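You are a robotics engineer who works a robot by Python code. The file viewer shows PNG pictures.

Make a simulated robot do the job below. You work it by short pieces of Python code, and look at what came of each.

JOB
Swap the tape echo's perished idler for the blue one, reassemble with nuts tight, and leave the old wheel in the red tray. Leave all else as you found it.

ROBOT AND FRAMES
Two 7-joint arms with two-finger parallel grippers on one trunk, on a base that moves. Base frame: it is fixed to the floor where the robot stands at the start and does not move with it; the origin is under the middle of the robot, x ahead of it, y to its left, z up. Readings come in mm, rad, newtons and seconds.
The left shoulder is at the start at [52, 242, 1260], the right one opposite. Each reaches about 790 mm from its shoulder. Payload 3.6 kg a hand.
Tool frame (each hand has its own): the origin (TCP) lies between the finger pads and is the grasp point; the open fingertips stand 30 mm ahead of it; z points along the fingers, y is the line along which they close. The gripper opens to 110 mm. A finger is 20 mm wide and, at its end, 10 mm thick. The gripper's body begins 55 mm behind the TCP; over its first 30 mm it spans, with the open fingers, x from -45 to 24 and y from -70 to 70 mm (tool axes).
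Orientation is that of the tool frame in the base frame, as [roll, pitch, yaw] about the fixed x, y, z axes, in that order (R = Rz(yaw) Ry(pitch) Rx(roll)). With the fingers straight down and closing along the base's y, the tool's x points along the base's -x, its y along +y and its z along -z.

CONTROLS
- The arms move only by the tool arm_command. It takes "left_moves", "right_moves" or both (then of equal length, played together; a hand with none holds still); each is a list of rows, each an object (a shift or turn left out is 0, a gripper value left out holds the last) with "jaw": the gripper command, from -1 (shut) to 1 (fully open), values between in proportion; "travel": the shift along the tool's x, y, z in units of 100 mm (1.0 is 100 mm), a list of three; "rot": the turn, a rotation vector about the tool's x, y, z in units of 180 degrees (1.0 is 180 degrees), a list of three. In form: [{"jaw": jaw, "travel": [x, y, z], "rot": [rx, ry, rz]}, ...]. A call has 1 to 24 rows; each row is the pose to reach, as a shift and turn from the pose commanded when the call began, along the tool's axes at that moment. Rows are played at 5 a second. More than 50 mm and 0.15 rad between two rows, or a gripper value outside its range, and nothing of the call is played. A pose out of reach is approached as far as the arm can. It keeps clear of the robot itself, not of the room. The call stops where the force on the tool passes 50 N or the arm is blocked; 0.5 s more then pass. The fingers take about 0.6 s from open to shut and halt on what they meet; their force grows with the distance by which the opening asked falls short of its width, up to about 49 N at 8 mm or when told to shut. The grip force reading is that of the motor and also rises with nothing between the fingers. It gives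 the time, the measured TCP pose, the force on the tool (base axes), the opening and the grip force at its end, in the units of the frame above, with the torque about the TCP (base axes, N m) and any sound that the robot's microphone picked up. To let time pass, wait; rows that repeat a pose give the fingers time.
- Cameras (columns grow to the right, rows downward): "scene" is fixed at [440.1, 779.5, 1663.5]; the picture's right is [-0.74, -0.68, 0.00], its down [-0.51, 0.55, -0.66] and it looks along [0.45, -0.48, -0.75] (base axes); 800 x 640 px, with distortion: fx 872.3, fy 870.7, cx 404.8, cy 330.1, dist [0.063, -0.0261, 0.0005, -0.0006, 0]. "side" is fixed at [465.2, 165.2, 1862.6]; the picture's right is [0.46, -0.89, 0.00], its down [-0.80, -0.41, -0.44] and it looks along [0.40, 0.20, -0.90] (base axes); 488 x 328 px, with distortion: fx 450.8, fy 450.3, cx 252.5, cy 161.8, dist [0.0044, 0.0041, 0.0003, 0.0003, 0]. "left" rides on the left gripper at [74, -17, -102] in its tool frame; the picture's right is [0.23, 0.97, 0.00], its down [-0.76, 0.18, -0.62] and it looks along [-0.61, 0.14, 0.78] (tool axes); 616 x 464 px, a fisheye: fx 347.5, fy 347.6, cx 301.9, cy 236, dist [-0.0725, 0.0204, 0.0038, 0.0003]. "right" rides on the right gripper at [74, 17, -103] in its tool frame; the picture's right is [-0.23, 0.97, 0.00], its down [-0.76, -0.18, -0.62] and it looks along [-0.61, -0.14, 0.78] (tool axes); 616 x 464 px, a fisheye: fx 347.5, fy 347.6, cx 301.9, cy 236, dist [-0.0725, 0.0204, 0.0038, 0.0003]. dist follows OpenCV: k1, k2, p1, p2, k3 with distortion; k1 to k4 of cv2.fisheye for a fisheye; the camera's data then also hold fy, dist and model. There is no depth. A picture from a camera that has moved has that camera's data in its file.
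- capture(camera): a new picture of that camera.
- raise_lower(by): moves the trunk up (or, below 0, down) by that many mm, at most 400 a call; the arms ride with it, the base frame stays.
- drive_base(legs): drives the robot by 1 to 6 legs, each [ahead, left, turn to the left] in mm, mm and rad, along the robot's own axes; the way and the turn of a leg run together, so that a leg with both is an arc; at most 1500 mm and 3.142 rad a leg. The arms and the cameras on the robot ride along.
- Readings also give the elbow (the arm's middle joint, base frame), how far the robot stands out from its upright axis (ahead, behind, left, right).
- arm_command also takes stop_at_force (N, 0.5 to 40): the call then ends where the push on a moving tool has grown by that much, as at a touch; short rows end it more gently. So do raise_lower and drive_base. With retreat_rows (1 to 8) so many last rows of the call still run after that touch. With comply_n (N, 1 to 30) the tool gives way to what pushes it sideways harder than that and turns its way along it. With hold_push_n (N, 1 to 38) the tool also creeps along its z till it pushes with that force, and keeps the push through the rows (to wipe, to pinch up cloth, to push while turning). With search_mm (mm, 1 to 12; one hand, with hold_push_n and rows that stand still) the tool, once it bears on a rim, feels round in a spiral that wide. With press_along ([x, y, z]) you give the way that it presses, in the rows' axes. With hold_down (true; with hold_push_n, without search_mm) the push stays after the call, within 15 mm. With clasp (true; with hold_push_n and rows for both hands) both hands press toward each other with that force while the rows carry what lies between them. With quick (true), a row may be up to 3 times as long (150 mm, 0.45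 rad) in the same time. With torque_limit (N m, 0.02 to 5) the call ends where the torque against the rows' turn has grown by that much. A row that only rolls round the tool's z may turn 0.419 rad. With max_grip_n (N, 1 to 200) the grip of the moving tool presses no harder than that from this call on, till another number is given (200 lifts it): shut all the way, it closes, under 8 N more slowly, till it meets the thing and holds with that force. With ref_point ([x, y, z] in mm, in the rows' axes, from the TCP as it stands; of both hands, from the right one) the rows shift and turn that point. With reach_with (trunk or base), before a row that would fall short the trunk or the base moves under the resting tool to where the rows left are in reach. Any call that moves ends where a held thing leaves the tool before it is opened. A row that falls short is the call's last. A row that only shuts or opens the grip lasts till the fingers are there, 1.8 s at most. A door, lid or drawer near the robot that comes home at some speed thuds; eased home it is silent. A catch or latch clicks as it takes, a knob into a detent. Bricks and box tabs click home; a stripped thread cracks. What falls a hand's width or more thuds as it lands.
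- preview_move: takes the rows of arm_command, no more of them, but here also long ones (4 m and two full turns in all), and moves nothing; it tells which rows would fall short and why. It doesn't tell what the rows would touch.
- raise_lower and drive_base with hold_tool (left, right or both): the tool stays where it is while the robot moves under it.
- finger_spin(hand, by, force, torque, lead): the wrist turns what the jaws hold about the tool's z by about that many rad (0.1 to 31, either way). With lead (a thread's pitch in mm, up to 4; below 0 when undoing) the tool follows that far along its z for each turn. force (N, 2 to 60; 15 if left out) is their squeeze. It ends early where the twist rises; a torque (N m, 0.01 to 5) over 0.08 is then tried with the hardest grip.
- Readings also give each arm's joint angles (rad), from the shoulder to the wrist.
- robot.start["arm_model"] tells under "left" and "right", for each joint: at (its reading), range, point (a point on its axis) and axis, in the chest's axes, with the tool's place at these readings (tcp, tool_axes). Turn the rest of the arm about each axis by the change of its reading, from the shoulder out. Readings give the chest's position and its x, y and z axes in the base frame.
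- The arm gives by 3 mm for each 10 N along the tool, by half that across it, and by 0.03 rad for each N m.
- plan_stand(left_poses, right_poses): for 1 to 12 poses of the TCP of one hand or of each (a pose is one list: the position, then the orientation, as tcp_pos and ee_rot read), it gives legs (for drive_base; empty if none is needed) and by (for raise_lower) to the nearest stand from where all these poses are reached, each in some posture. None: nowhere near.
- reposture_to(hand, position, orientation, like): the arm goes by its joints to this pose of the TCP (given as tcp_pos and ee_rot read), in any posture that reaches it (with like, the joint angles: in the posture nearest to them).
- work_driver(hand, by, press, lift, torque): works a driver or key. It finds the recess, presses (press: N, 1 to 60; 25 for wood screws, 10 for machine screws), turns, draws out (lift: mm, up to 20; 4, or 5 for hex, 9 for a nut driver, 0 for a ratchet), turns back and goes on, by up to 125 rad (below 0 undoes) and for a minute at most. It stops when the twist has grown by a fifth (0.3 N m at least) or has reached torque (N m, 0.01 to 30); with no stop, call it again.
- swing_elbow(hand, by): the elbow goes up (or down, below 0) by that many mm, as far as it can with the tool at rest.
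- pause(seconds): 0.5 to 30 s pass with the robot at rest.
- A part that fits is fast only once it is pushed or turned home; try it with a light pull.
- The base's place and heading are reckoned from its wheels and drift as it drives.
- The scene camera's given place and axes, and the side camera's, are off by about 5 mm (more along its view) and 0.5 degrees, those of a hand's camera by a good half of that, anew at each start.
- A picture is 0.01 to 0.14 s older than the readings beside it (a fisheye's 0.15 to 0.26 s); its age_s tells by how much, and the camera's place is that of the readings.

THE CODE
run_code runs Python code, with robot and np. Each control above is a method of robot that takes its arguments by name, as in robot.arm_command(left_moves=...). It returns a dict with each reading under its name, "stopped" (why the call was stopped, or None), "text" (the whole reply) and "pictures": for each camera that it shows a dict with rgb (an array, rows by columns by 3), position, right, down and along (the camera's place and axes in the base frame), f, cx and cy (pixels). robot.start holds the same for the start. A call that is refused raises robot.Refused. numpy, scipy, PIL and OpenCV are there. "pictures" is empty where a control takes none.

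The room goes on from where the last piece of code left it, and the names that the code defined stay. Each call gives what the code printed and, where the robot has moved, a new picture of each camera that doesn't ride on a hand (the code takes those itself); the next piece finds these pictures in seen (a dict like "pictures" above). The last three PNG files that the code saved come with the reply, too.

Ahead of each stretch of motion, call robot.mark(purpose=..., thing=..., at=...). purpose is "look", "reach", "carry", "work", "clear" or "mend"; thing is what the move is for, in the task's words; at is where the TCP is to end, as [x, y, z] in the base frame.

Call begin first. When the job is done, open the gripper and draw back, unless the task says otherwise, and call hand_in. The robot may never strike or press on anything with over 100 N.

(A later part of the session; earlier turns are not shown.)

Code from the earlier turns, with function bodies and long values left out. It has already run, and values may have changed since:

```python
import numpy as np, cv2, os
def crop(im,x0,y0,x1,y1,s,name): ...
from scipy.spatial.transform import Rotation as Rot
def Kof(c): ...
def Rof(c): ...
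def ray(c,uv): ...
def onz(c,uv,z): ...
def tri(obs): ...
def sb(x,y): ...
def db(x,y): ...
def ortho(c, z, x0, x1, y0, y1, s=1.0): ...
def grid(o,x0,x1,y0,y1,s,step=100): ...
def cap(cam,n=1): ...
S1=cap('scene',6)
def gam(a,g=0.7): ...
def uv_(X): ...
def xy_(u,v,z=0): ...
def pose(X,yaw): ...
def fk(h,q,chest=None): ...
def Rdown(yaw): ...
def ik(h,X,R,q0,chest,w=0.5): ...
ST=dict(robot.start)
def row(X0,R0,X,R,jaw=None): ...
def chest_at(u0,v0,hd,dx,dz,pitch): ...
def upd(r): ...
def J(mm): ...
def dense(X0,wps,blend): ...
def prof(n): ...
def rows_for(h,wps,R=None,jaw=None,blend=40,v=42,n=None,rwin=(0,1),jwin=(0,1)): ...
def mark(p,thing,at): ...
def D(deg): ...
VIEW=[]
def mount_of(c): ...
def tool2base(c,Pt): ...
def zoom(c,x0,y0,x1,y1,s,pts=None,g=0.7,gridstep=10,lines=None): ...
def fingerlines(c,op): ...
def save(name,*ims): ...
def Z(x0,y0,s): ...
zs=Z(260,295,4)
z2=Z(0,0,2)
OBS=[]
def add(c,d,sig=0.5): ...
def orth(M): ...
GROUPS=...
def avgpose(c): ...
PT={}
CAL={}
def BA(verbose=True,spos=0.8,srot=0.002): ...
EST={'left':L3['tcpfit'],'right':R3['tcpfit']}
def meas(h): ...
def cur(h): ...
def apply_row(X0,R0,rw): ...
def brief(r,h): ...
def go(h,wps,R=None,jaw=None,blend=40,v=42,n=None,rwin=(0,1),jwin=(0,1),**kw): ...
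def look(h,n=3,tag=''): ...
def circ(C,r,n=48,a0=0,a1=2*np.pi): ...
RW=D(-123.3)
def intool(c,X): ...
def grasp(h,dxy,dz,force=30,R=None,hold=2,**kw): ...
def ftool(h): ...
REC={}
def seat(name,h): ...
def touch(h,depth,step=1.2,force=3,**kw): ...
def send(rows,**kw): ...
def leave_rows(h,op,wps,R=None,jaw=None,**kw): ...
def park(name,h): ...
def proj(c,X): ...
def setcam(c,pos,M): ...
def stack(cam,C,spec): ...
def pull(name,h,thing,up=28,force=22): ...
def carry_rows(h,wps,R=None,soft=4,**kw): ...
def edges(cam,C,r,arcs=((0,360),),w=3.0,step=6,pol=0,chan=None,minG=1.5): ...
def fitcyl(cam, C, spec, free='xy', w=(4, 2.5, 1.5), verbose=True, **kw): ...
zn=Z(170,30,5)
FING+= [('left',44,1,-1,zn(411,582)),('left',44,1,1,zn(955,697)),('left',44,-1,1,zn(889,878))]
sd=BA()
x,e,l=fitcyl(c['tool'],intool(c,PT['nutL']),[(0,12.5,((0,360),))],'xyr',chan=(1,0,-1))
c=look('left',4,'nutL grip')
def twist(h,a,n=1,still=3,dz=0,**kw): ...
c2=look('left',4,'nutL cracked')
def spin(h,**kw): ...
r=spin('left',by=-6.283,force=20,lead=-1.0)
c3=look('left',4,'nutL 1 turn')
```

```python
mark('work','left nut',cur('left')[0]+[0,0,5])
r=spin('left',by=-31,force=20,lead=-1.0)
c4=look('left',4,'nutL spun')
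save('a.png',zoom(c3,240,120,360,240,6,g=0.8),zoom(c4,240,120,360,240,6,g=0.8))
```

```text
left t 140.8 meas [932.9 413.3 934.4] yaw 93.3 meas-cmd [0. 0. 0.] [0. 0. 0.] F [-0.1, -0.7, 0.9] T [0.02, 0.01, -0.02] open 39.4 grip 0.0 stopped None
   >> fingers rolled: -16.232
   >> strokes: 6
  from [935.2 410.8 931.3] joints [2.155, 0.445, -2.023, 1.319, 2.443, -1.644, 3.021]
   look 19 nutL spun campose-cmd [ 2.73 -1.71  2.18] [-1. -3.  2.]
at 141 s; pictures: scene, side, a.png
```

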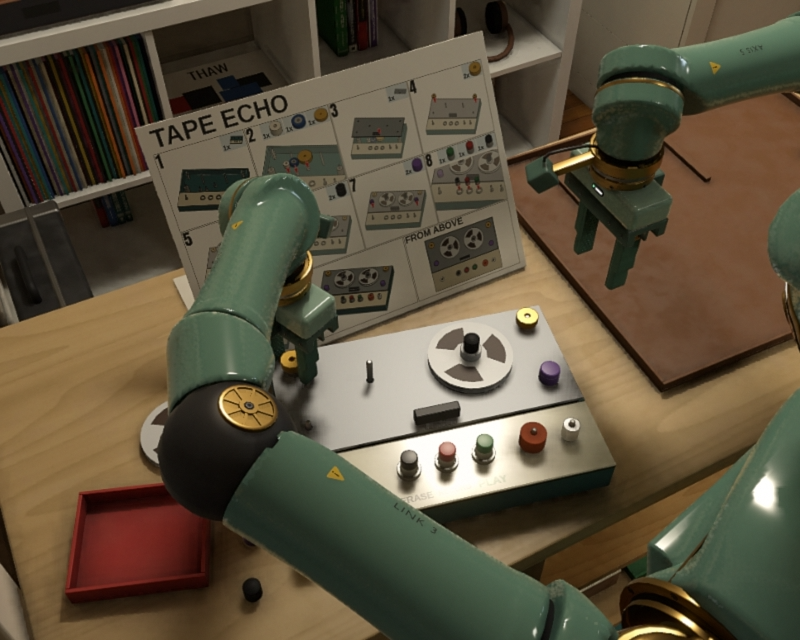

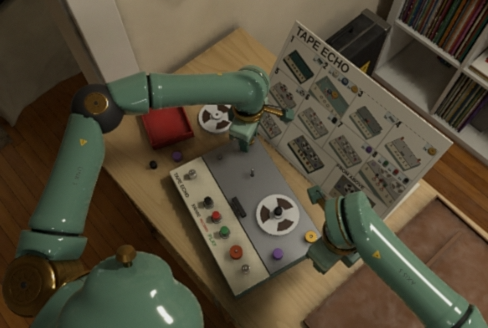

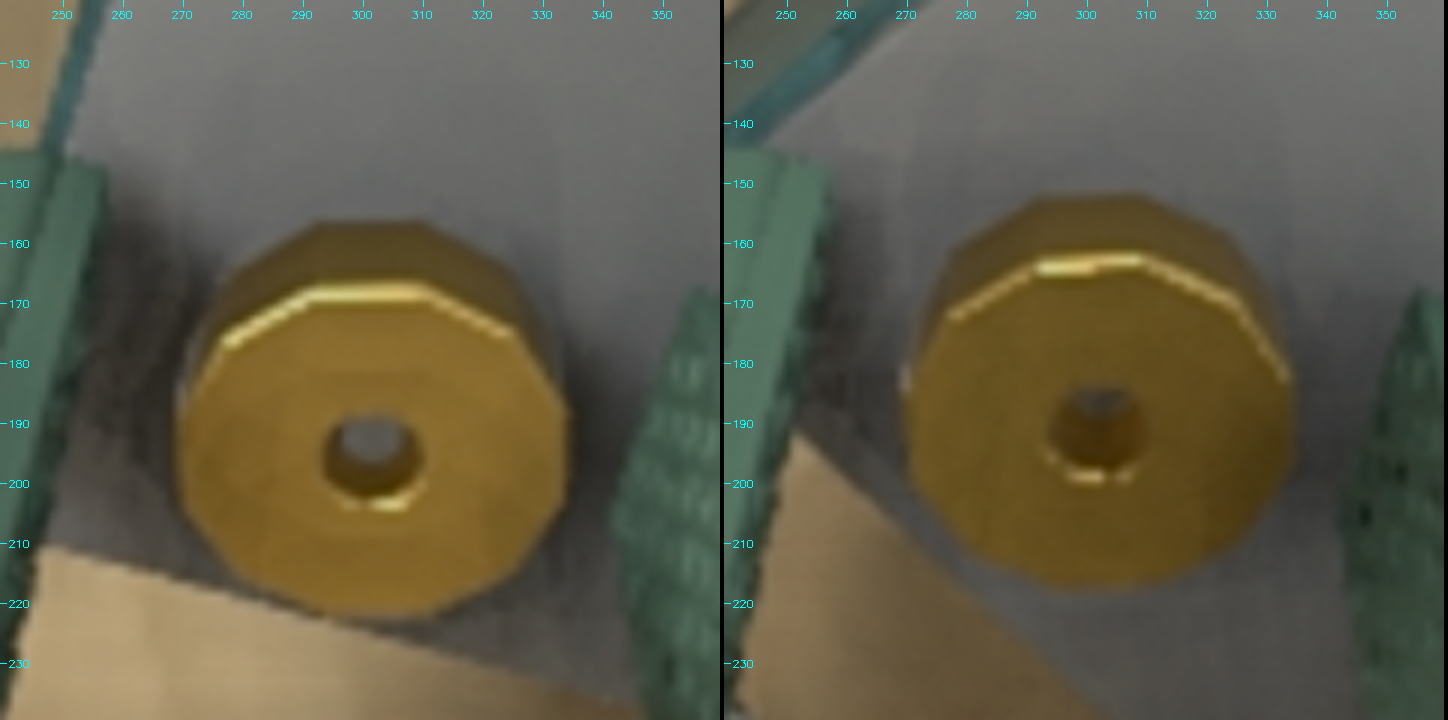

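```python
def roll_rows(X0,R0,X,R,a,jaw=None,vmax=0.41):
    m=1
    while np.diff(np.r_[0,prof(m)]).max()*abs(a)>vmax: m+=1
    return [row(X0,R0,X,R@Rot.from_rotvec([0,0,a*f]).as_matrix(),jaw) for f in prof(m)]
def nutfit(c,z,show=None,x0=(0,0)):
    x,e,l=fitcyl(c['tool'],[x0[0],x0[1],z],[(0,12.5,((75,285),))],'xy',chan=(1,0,-1),w=(6,3,1.5))
    if show: save(show,zoom(c,240,120,360,240,6,g=0.8,pts=e,lines=l))
    return x
for v in (VIEW[16],c2,c3,c4): nutfit(v,19.5)
X0,R0=cur('left')
mark('work','left nut',X0)
r=send({'left':roll_rows(X0,R0,X0,R0,np.radians(300))});print(r['left_joint angles'])
c=look('left',4,'nutL back');x=nutfit(c,19.5,'a.png')
```

```text
fit [-2.53  0.37 19.5   0.  ] n 34 med 0.25
   fit [-2.5   0.37 19.5   0.  ] n 34 med 0.23
   fit [-3.08 -0.09 19.5   0.  ] n 24 med 0.26
   fit [-1.14  0.16 19.5   0.  ] n 30 med 0.28
left t 144.6 meas [933.1 413.1 934.6] yaw 153.2 meas-cmd [ 0.2 -0.2  0.2] [ 3. -2. -1.] F [0.0, -0.2, -0.6] T [-0.01, 0.01, -0.02] open 39.4 grip 0.1 stopped None
[1.607, 0.431, -1.07, 1.319, 2.231, -2.477, -1.723]
   look 20 nutL back campose-cmd [ 1.66 -1.24  1.74] [ 9. -7. -2.]
   fit [-1.29  1.9  19.5   0.  ] n 30 med 0.28
at 145 s; pictures: scene, side, a.png
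```

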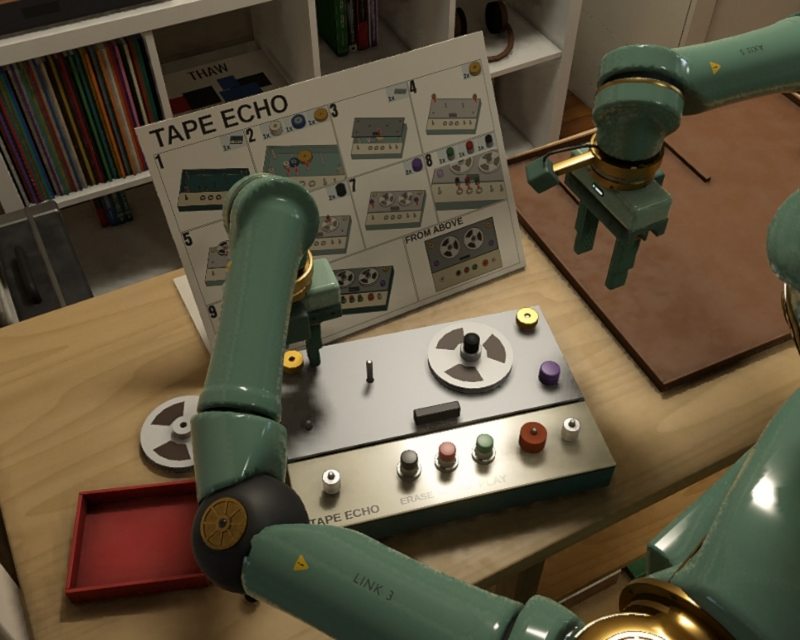

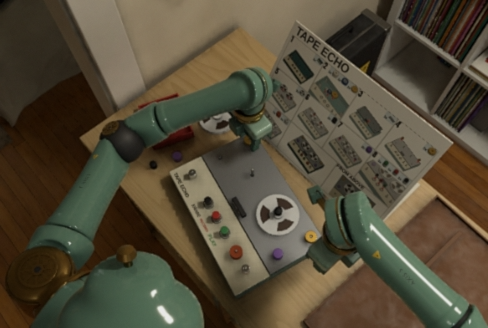

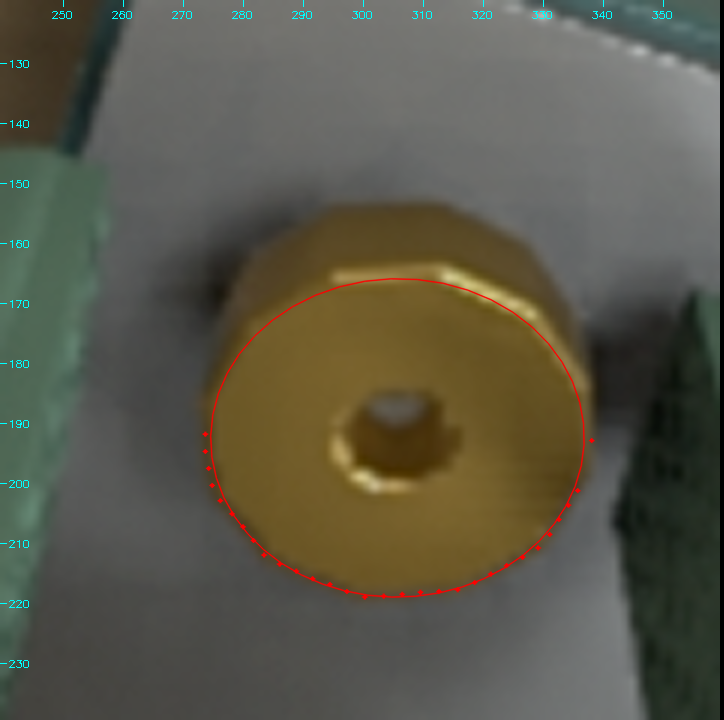

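```python
TURN={'nutL':-(0.1+6.283+16.232)}
def stroke_off(h,dxy,a,pull=1.6,force=25):
    X0,R0=cur(h);X=X0+R0@np.array([dxy[0],dxy[1],0]);X[2]=X0[2];Xp=X+[0,0,pull]
    rows=[row(X0,R0,X,R0),row(X0,R0,X,R0,-1),row(X0,R0,Xp,R0)]+roll_rows(X0,R0,Xp,R0,a)
    rows+=[rows[-1]]*2
    r=send({h:rows},max_grip_n=force);print('  q',r[h+'_joint angles'],r.get(h+'_mean force'));return r
r=stroke_off('left',(1.4,1.7),-np.radians(270));TURN['nutL']-=np.radians(270)
c=look('left',4,'nutL stroke');x=nutfit(c,19.5,'a.png',(-2.5,0))
```

```text
left t 149.1 meas [933.7 411.5 936.2] yaw 63.5 meas-cmd [0.31 0.35 0.2 ] [3. 1. 4.] F [-0.6, 3.8, -0.1] T [0.03, 0.0, -0.02] open 23.4 grip 21.1 stopped None
  q [2.178, 0.431, -2.056, 1.314, 2.466, -1.628, 2.489] [0.01, 2.22, -0.04]
   look 21 nutL stroke campose-cmd [ 1.67 -0.07  1.32] [-0. -3.  4.]
   fit [-1.73  0.5  19.5   0.  ] n 27 med 0.45
at 149 s; pictures: scene, side, a.png
```

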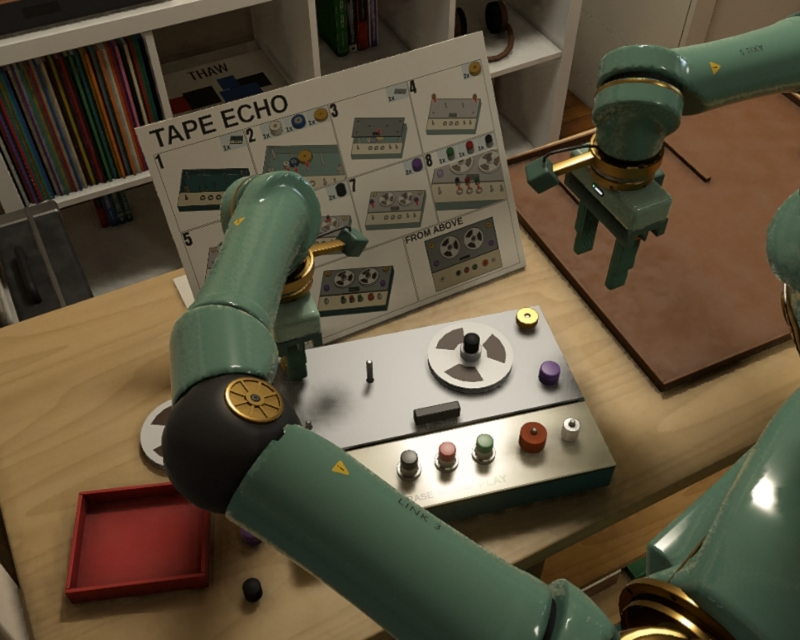

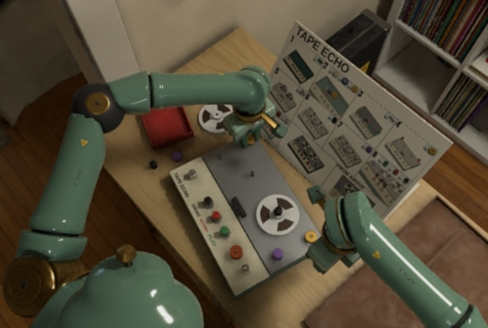

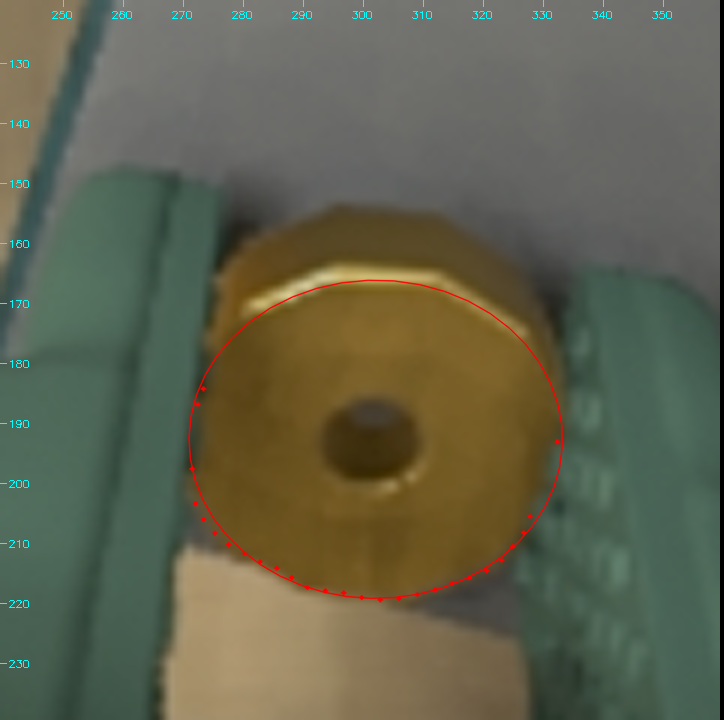

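```python
X0,R0=cur('left')
zs_=[1,2,3,4.5,7,10,14,18,20]
mark('work','left nut',X0+[0,0,20])
r=send({'left':[row(X0,R0,X0+[0,0.3,z],R0) for z in zs_]},stop_at_force=5)
c=look('left',4,'nutL lift?')
save('a.png',zoom(c,220,100,380,250,6,g=0.8))
```

```text
left t 151.4 meas [935.1 410.2 956.8] yaw 63.2 meas-cmd [ 1.71 -1.25  0.8 ] [ 0.  1. -1.] F [-0.8, 0.6, -1.2] T [-0.01, 0.01, -0.01] open 23.4 grip 21.3 stopped None
   look 22 nutL lift? campose-cmd [ 1.3  -1.8   2.01] [ 0. -1.  0.]
at 151 s; pictures: scene, side, a.png
```

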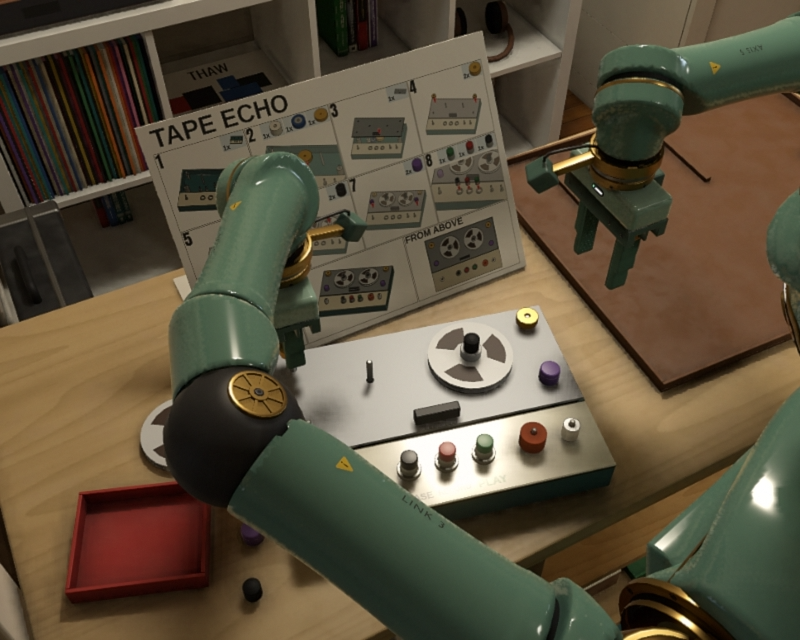

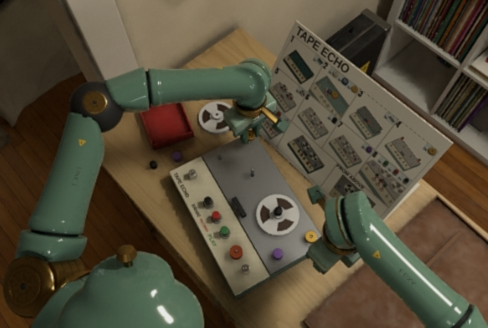

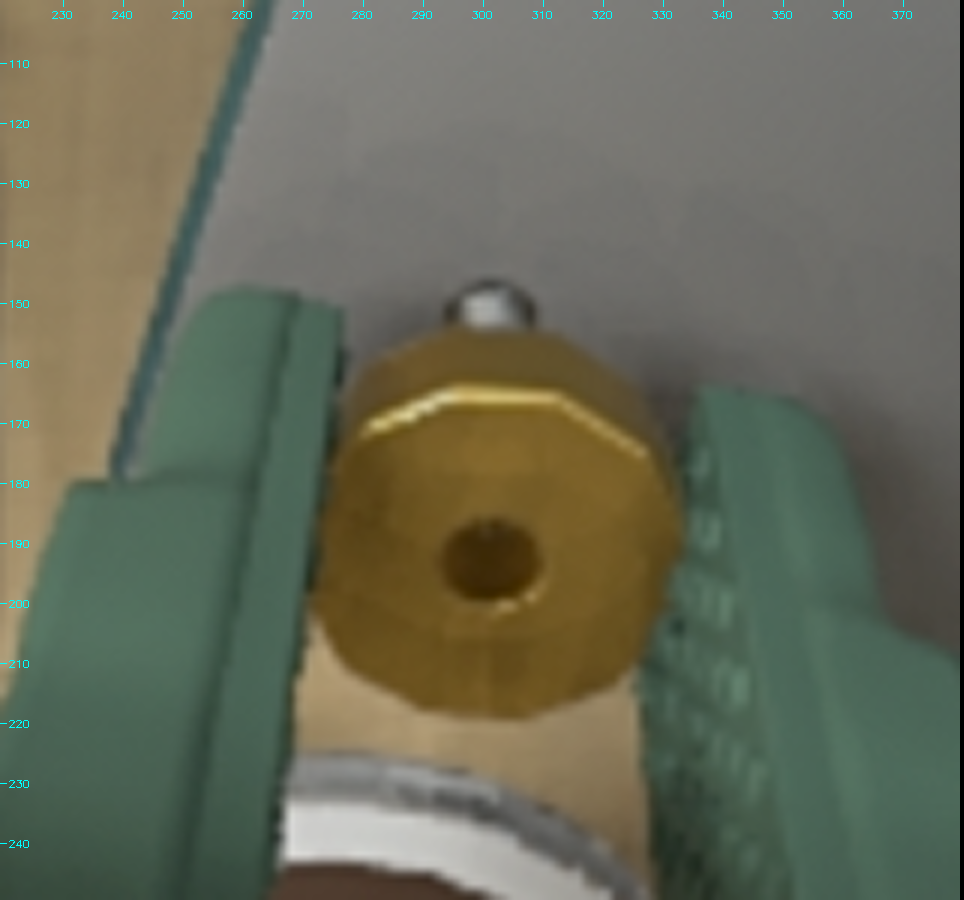

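```python
REC['nutL']['upview']=c;REC['nutL']['up']=cur('left');REC['nutL']['offview']=VIEW[21]
R57=D(56.7)
pl=np.array([889,521,885.]);X=cur('left')[0]
mark('carry','left nut',pl-[0,0,3])
r=go('left',[X+[0,0,10],np.r_[pl[:2],X[2]+8],pl],R57,blend=25,v=34)
r=touch('left',6,step=1.0,force=2.5)
c=look('left',3,'nutL on table')
save('a.png',zoom(c,100,0,520,310,3,g=0.8))
```

```text
left t 153.7 meas [890.9 520.7 887.1] yaw 56.7 meas-cmd [ 1.9 -0.3  2.1] [ 0.  0. -0.] F [-1.0, -0.1, -1.2] T [0.02, -0.01, 0.03] open 23.4 grip 20.7 stopped None
left t 155.6 meas [890.5 520.8 881.9] yaw 56.7 meas-cmd [ 1.5 -0.2  0. ] [ 0.  0. -0.] F [-0.9, 0.3, -0.5] T [0.0, -0.02, -0.01] open 23.4 grip 21.1 stopped stopped in row 6 (left hand): the force on the tool changed by as much as was asked; the commanded pose now lies on the row's line, as far along as the tool got
   >> stopped in row 6 (left hand): the force on the tool changed by as much as was asked; the commanded pose now lies on the row's line, as far along as the tool got
   look 23 nutL on table campose-cmd [ 1.6  -1.3   1.74] [-1. -4. -0.]
at 156 s; pictures: scene, side, a.png
```

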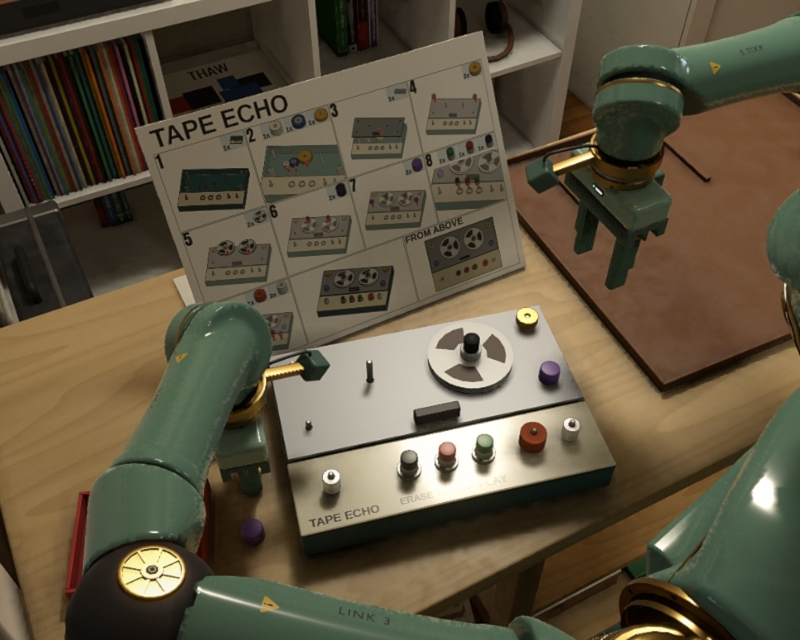

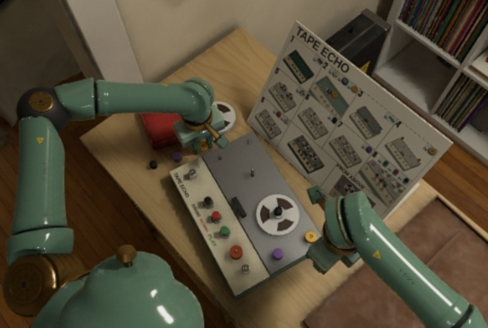

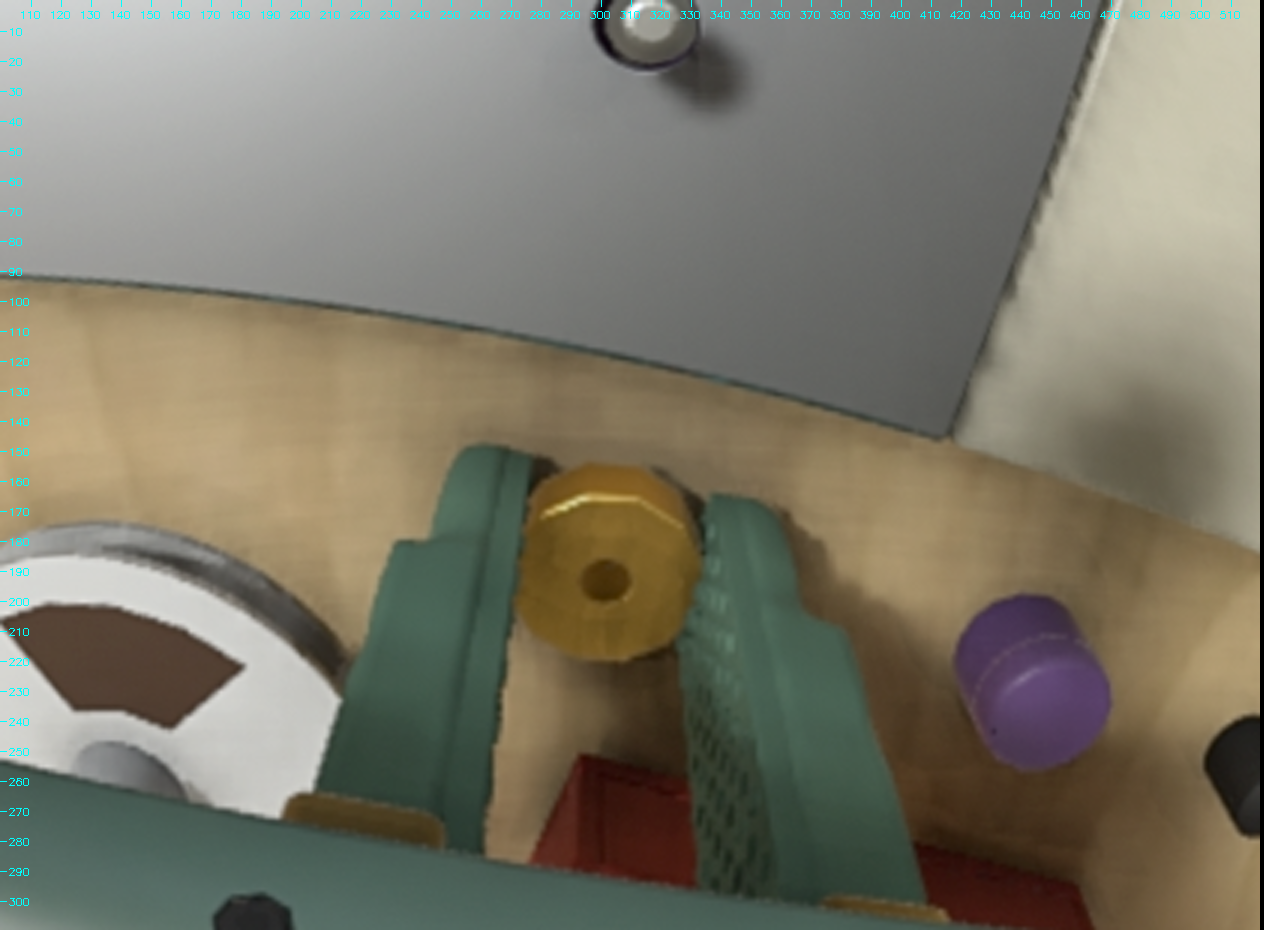

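```python
park('nutL','left')
def pad(a,b_):
    n=max(len(a),len(b_));return a+[a[-1]]*(n-len(a)),b_+[b_[-1]]*(n-len(b_))
hov=np.r_[PT['purR'][:2],959]
rl=leave_rows('left',38,[[889,521,960],[885,575,985]],blend=30,v=30)
rr=rows_for('right',[np.r_[hov[:2],985],hov],RW,42,v=30,n=len(rl))
rl,rr=pad(rl,rr)
mark('reach','right purple knob',hov-[0,0,26])
r=send({'left':rl,'right':rr})
c=look('right',4,'purR hover')
save('a.png',zoom(c,160,10,450,300,4,g=0.8,lines=stack(c['cal'],PT['purR'][:2],[(PT['purR'][2],11)])))
crop(gam(c['rgb'],.8),0,0,616,464,2,'b.png')
```

```text
left t 158.3 meas [886.1 574.5 983.6] yaw 56.7 meas-cmd [ 1.1 -0.5 -1.4] [ 0.  0. -0.] F [0.0, 0.2, -0.2] T [0.01, -0.04, 0.01] open 38.4 grip 0.1 stopped None
right t 158.3 meas [716.  227.  958.8] yaw -123.2 meas-cmd [ 0.22 -1.26 -0.2 ] [-5.  2.  2.] F [-0.8, 0.7, 0.0] T [0.01, -0.01, 0.01] open 41.9 grip 0.0 stopped None
   look 24 purR hover campose-cmd [-0.57  0.5  -1.  ] [-3.  3.  3.]
at 158 s; pictures: scene, side, a.png, b.png
```

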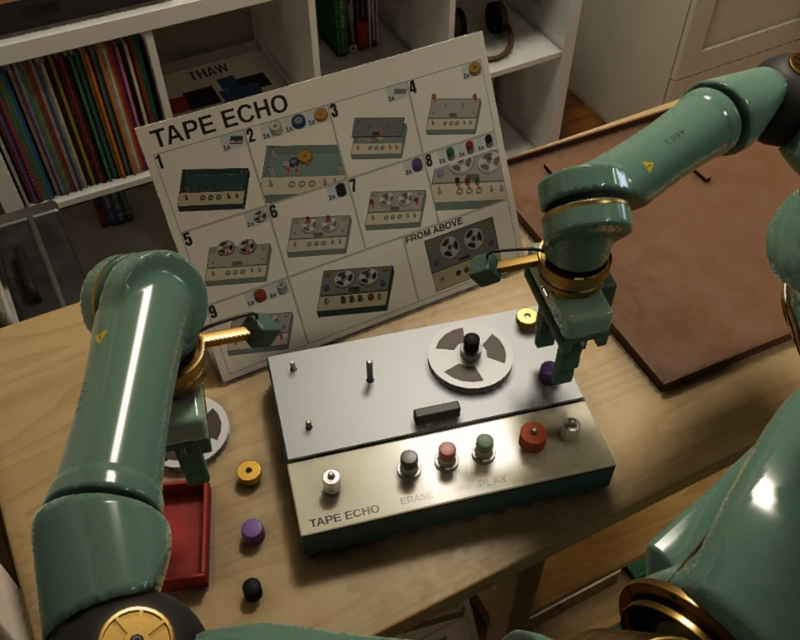

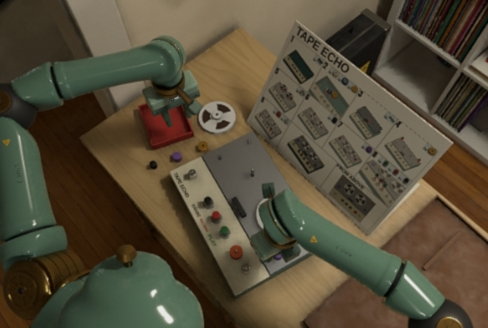

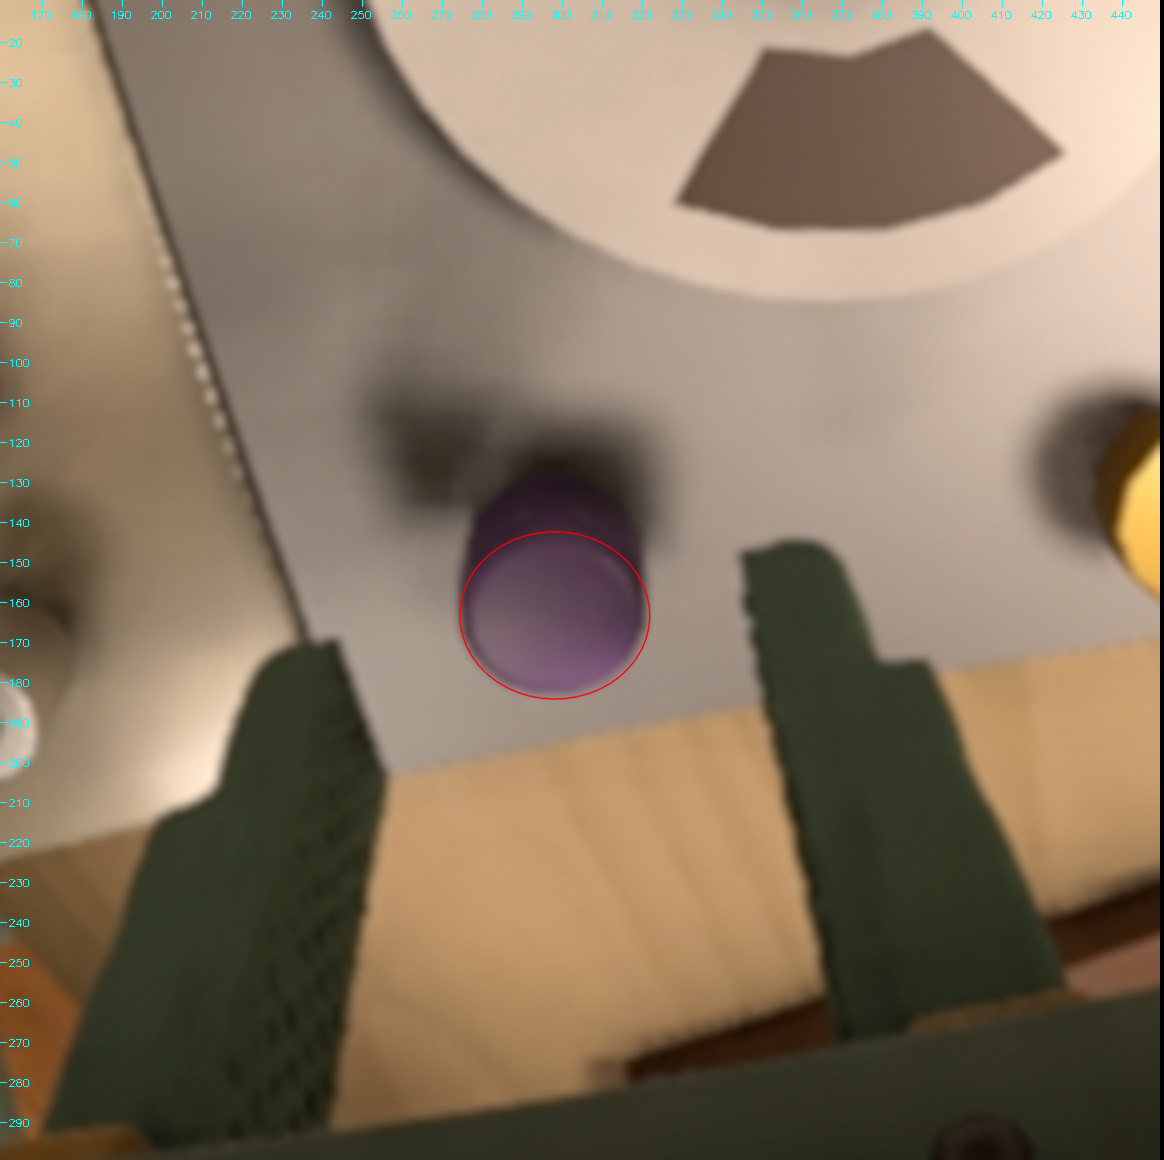

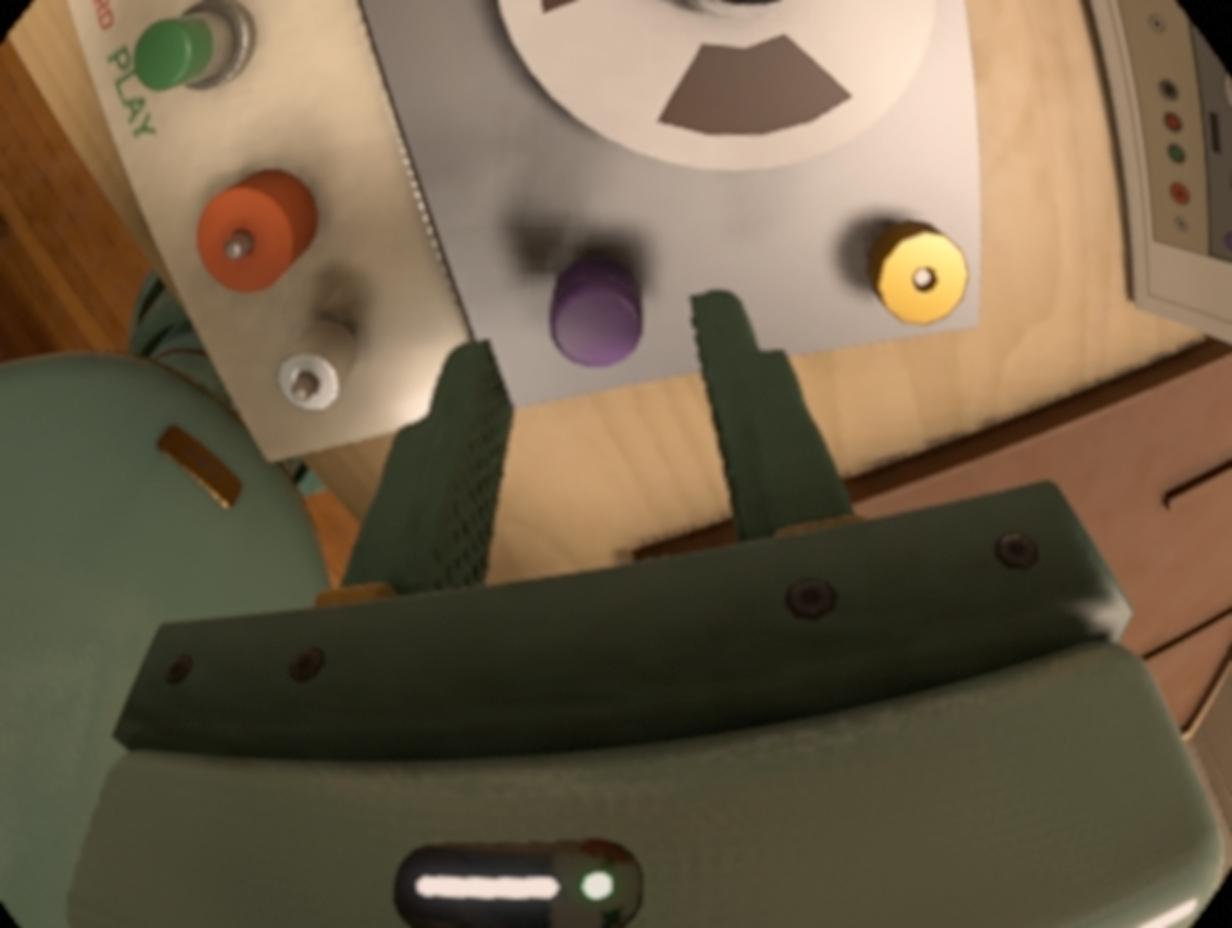

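```python
zz=Z(160,10,4)
add(c,{k:zz(*p) for k,p in dict(purR=(552,614),r3=(673,205),r5=(1066,153)).items()})
add(c,{k:z2(*p) for k,p in dict(nutR=(922,277),silR=(309,381),pFR=(272,461),dBR=(979,325)).items()},0.7)
add(c,dict(shBR=z2(1137,304),rib1=z2(1166,501)),1.2)
add(S1,{k:zs(*p) for k,p in dict(r1=(738,307),r2=(893,341),r3=(979,272),r5=(930,155),r4=(811,130),r6=(703,212)).items()})
GROUPS[6]+=['r%d'%i for i in range(1,7)]
for k in ['r1','r2','r4','r6']: PT[k]=onz(S1['fit'],[o[2] for o in OBS if o[1]==k][0],910.5)
FING+= [('right',41.9,1,-1,zz(339,638)),('right',41.9,-1,-1,zz(388,775)),('right',41.9,1,1,zz(739,552))]
sd=BA()
for k in ['purR','nutR','capR','dFR','dBR','r3','hFL','hBR','rib1','rib2']: print(k,PT[k],sd[k])
print(c['tcpfit'][0],intool(c,PT['purR']),Rot.from_matrix(c['tcpfit'][1]@RW.T).as_rotvec()*1000)
```

```text
cost 72.82956552941468 mounts [-5.34  0.98  2.68 -6.14  2.08  0.16 -3.14  0.89  0.71  2.15 -0.45 -1.59] sd [0.6  0.48 0.83 3.71 2.95 2.   0.69 0.54 0.89 4.22 3.23 2.4 ] fing [-0.26  1.09 -0.05]
[ 0.01  0.08 -0.87 -1.02  0.53  0.26 -0.46  1.14  0.41  0.63  0.18  0.51  0.47  1.17 -0.37 -1.56  0.9  -1.15 -1.03 -1.1   0.35  0.14  0.03 -0.34  0.41 -1.96
  0.19  0.34 -0.31 -0.32  0.09 -0.97  0.07  0.62 -0.11  0.3  -0.25  1.37 -0.79 -0.12  0.11  1.87  0.13 -0.22]
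S [-12.41  -3.67   7.74   4.89   1.05  -0.84] rms 0.34 [('hbFL', [0.8, 1.3]), ('shBR', [0.0, -1.4])]
D [-2.25 -7.75  3.53 -2.68  2.48  3.88] rms 0.44 []
arrive [-0.01  0.96 -0.78  0.1  -0.53  0.56] rms 0.32 []
arrive [-0.02  0.32 -0.08 -0.86 -0.87  0.13] rms 0.36 []
purL hover [ 0.71 -1.05 -1.44  1.08  0.17 -0.54] rms 0.33 []
capL hover [-0.    0.26 -0.56 -0.02  0.15  0.91] rms 0.21 []
reelL pre [-0.93  0.24  0.66 -0.02  0.08  0.24] rms 0.17 []
nutL hover [ 0.22 -0.74  1.33  0.1   0.42 -0.24] rms 0.50 [('dFL', [-1.2, -0.7])]
purR hover [ 0.09  0.02  0.7   1.03  0.81 -0.5 ] rms 0.45 []
purR [715.5  228.2  915.87] [0.65 0.68 1.12]
nutR [782.67 181.01 913.49] [0.63 0.78 1.09]
capR [796.59 267.42 935.96] [0.81 0.94 1.19]
dFR [671.57 223.12 898.91] [0.93 1.03 1.1 ]
dBR [790.2 146.4 898.9] [0.69 0.89 1.1 ]
r3 [759.52 252.1  910.08] [0.59 0.66 1.07]
hFL [781.82 376.44 914.42] [0.6  0.78 1.16]
hBR [761.63 329.76 914.4 ] [0.8  0.88 1.17]
rib1 [849.62 -72.85 857.41] [1.44 2.42 2.52]
rib2 [ 778.78 -248.24  857.41] [2.5  4.24 2.53]
[715.69 227.9  959.1 ] [ 0.32 -0.26 43.23] [-2.5   3.45  2.15]
at 158 s; pictures: none, as the robot has not moved
```

```python
r=grasp('right',(0.3,-0.26),26);print(ftool('right'))
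c=look('right',4,'purR grip')
if abs(ST['right_opening']-22)<2 and np.linalg.norm(ST['right_ft_force'])<7:
    r,c2=pull('purR','right','right purple knob')
    save('a.png',zoom(c,210,70,400,260,4,g=0.7),zoom(c2,210,70,400,260,4,g=0.7))
```

```text
right t 160.6 meas [715.5 228.2 933.1] yaw -123.2 meas-cmd [-0.22 -0.45  0.1 ] [-5.  2.  1.] F [1.6, -0.9, 0.5] T [0.0, -0.02, -0.03] open 21.9 grip 28.4 stopped None
(array([ 0.13,  1.83, -0.5 ]), array([-0.02,  0.01,  0.03]))
   look 25 purR grip campose-cmd [-0.29 -0.44 -0.73] [-5.  4. -1.]
right t 162.3 meas [716.  228.  960.9] yaw -123.2 meas-cmd [ 0.04 -0.52 -0.1 ] [-5.  2.  2.] F [0.2, -1.2, 0.0] T [-0.03, 0.05, 0.01] open 21.9 grip 28.5 stopped None
   >> heard: pop
   look 26 purR lifted campose-cmd [-0.43 -1.31 -0.78] [-4.  4.  2.]
at 162 s; pictures: scene, side, a.png
```

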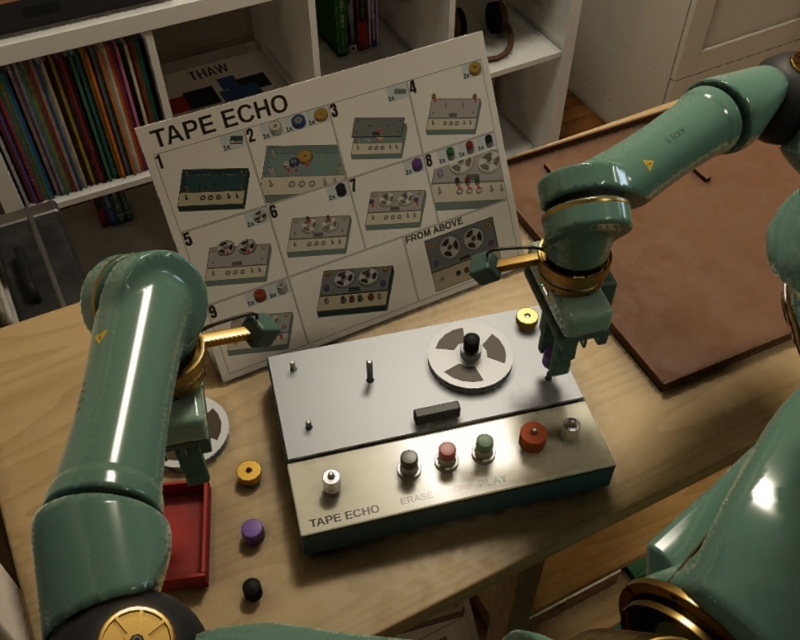

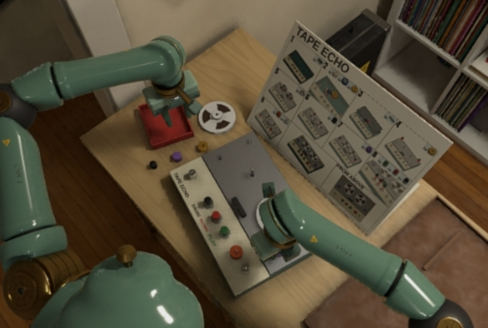

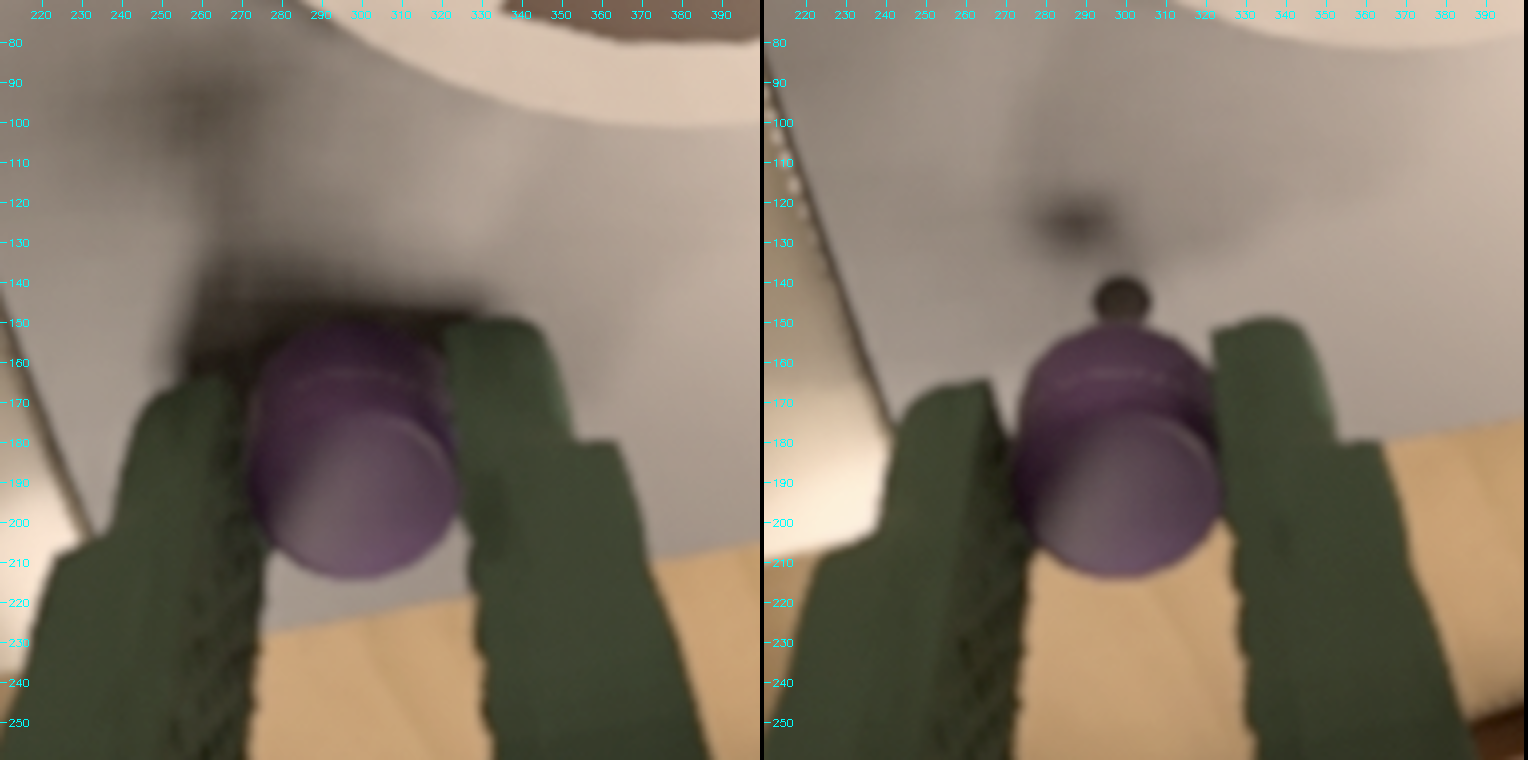

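```python
pl=xy_(650,205,891);X=cur('right')[0]
mark('carry','right purple knob',pl-[0,0,6])
r=go('right',[np.r_[pl[:2],X[2]+3],pl],blend=45)
print(r['right_joint angles'])
r=touch('right',10,step=1.2,force=2.5)
c=look('right',3,'purR on mat')
save('a.png',zoom(c,100,0,520,310,3,g=0.8))
```

```text
right t 164.6 meas [679.3 -31.2 892.5] yaw -123.2 meas-cmd [-1.61 -1.52  1.5 ] [-5.  2.  1.] F [-0.3, 0.6, -0.7] T [-0.02, -0.03, 0.02] open 21.9 grip 28.1 stopped None
[1.967, 1.218, -1.754, 2.239, -2.133, 1.824, -0.681]
right t 166.3 meas [680.5 -28.1 887.7] yaw -123.2 meas-cmd [-0.41  1.58  0.01] [-5.  2.  2.] F [1.1, -1.2, 2.0] T [0.01, -0.03, 0.01] open 21.9 grip 28.6 stopped stopped in row 6 (right hand): the force on the tool changed by as much as was asked; the commanded pose now lies on the row's line, as far along as the tool got
   >> stopped in row 6 (right hand): the force on the tool changed by as much as was asked; the commanded pose now lies on the row's line, as far along as the tool got
   look 27 purR on mat campose-cmd [-0.77 -0.29 -0.5 ] [-3.  2.  2.]
at 166 s; pictures: scene, side, a.png
```

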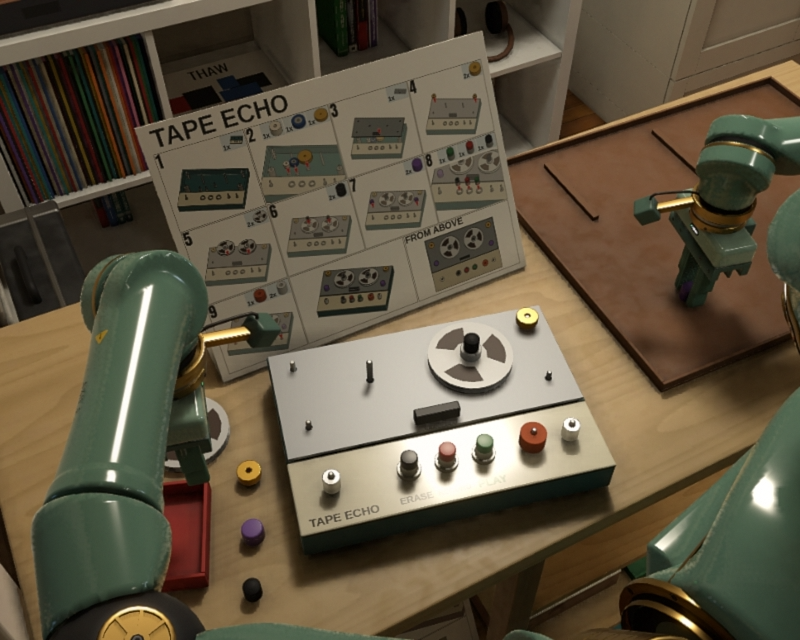

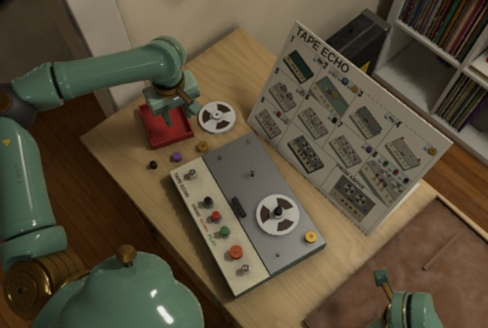

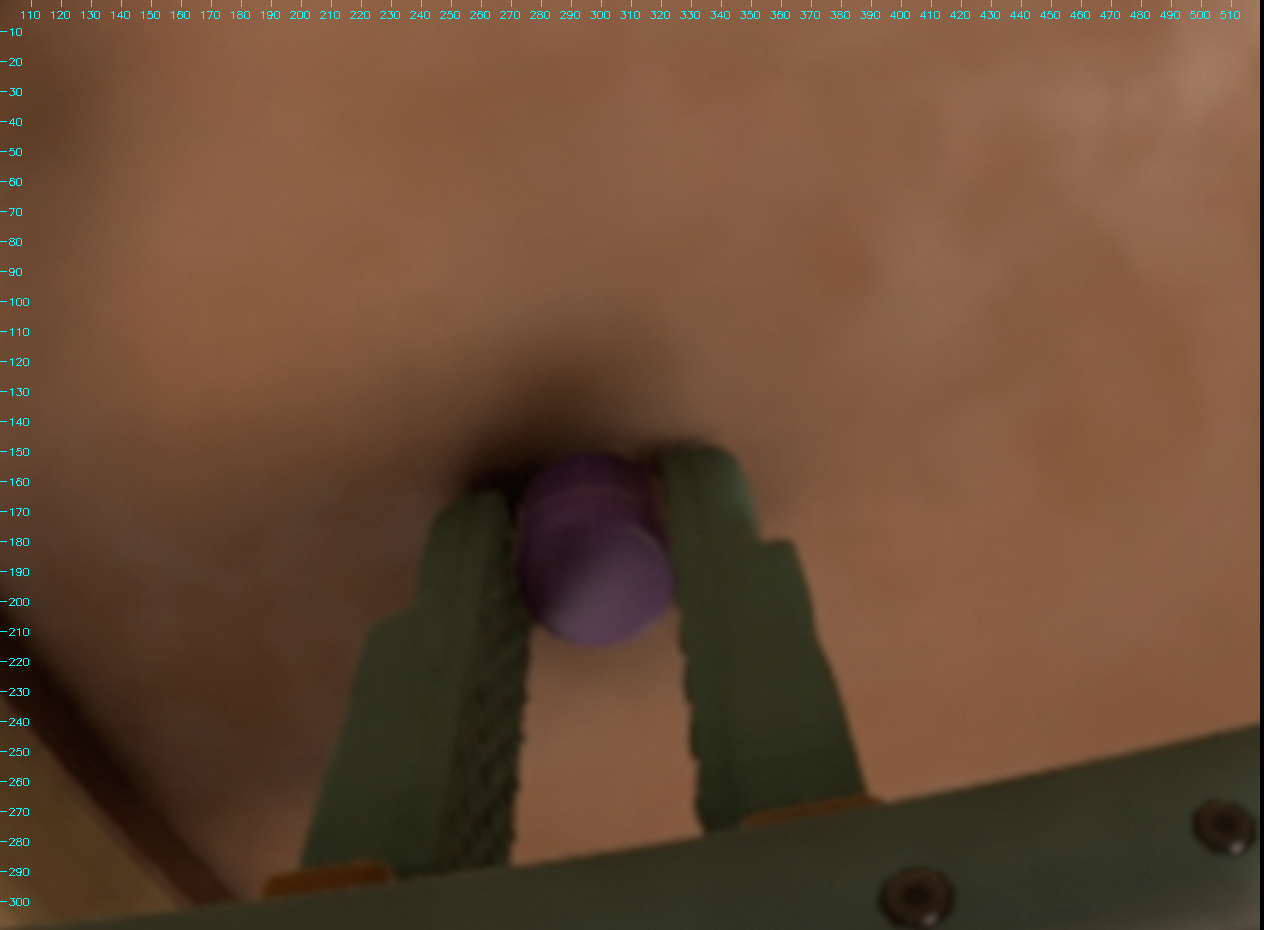

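```python
park('purR','right')
X=cur('right')[0];hov=np.r_[PT['capR'][:2],980]
mark('reach','right reel cap',hov-[0,0,26])
r=send({'right':leave_rows('right',38,[np.r_[X[:2],990],np.r_[hov[:2],994],hov],RW,blend=45)})
c=look('right',4,'capR hover')
save('a.png',zoom(c,170,50,450,300,5,g=0.8,lines=[proj(c['cal'],circ(PT['capR'],9))]))
```

```text
right t 169.6 meas [796.5 267.9 980.4] yaw -123.2 meas-cmd [-0.09  0.48  0.4 ] [-3.  1.  1.] F [-0.5, 0.4, -0.1] T [0.02, 0.02, 0.03] open 38.0 grip 0.0 stopped None
   look 28 capR hover campose-cmd [-0.1   0.45  1.25] [-2.  1.  2.]
at 170 s; pictures: scene, side, a.png
```

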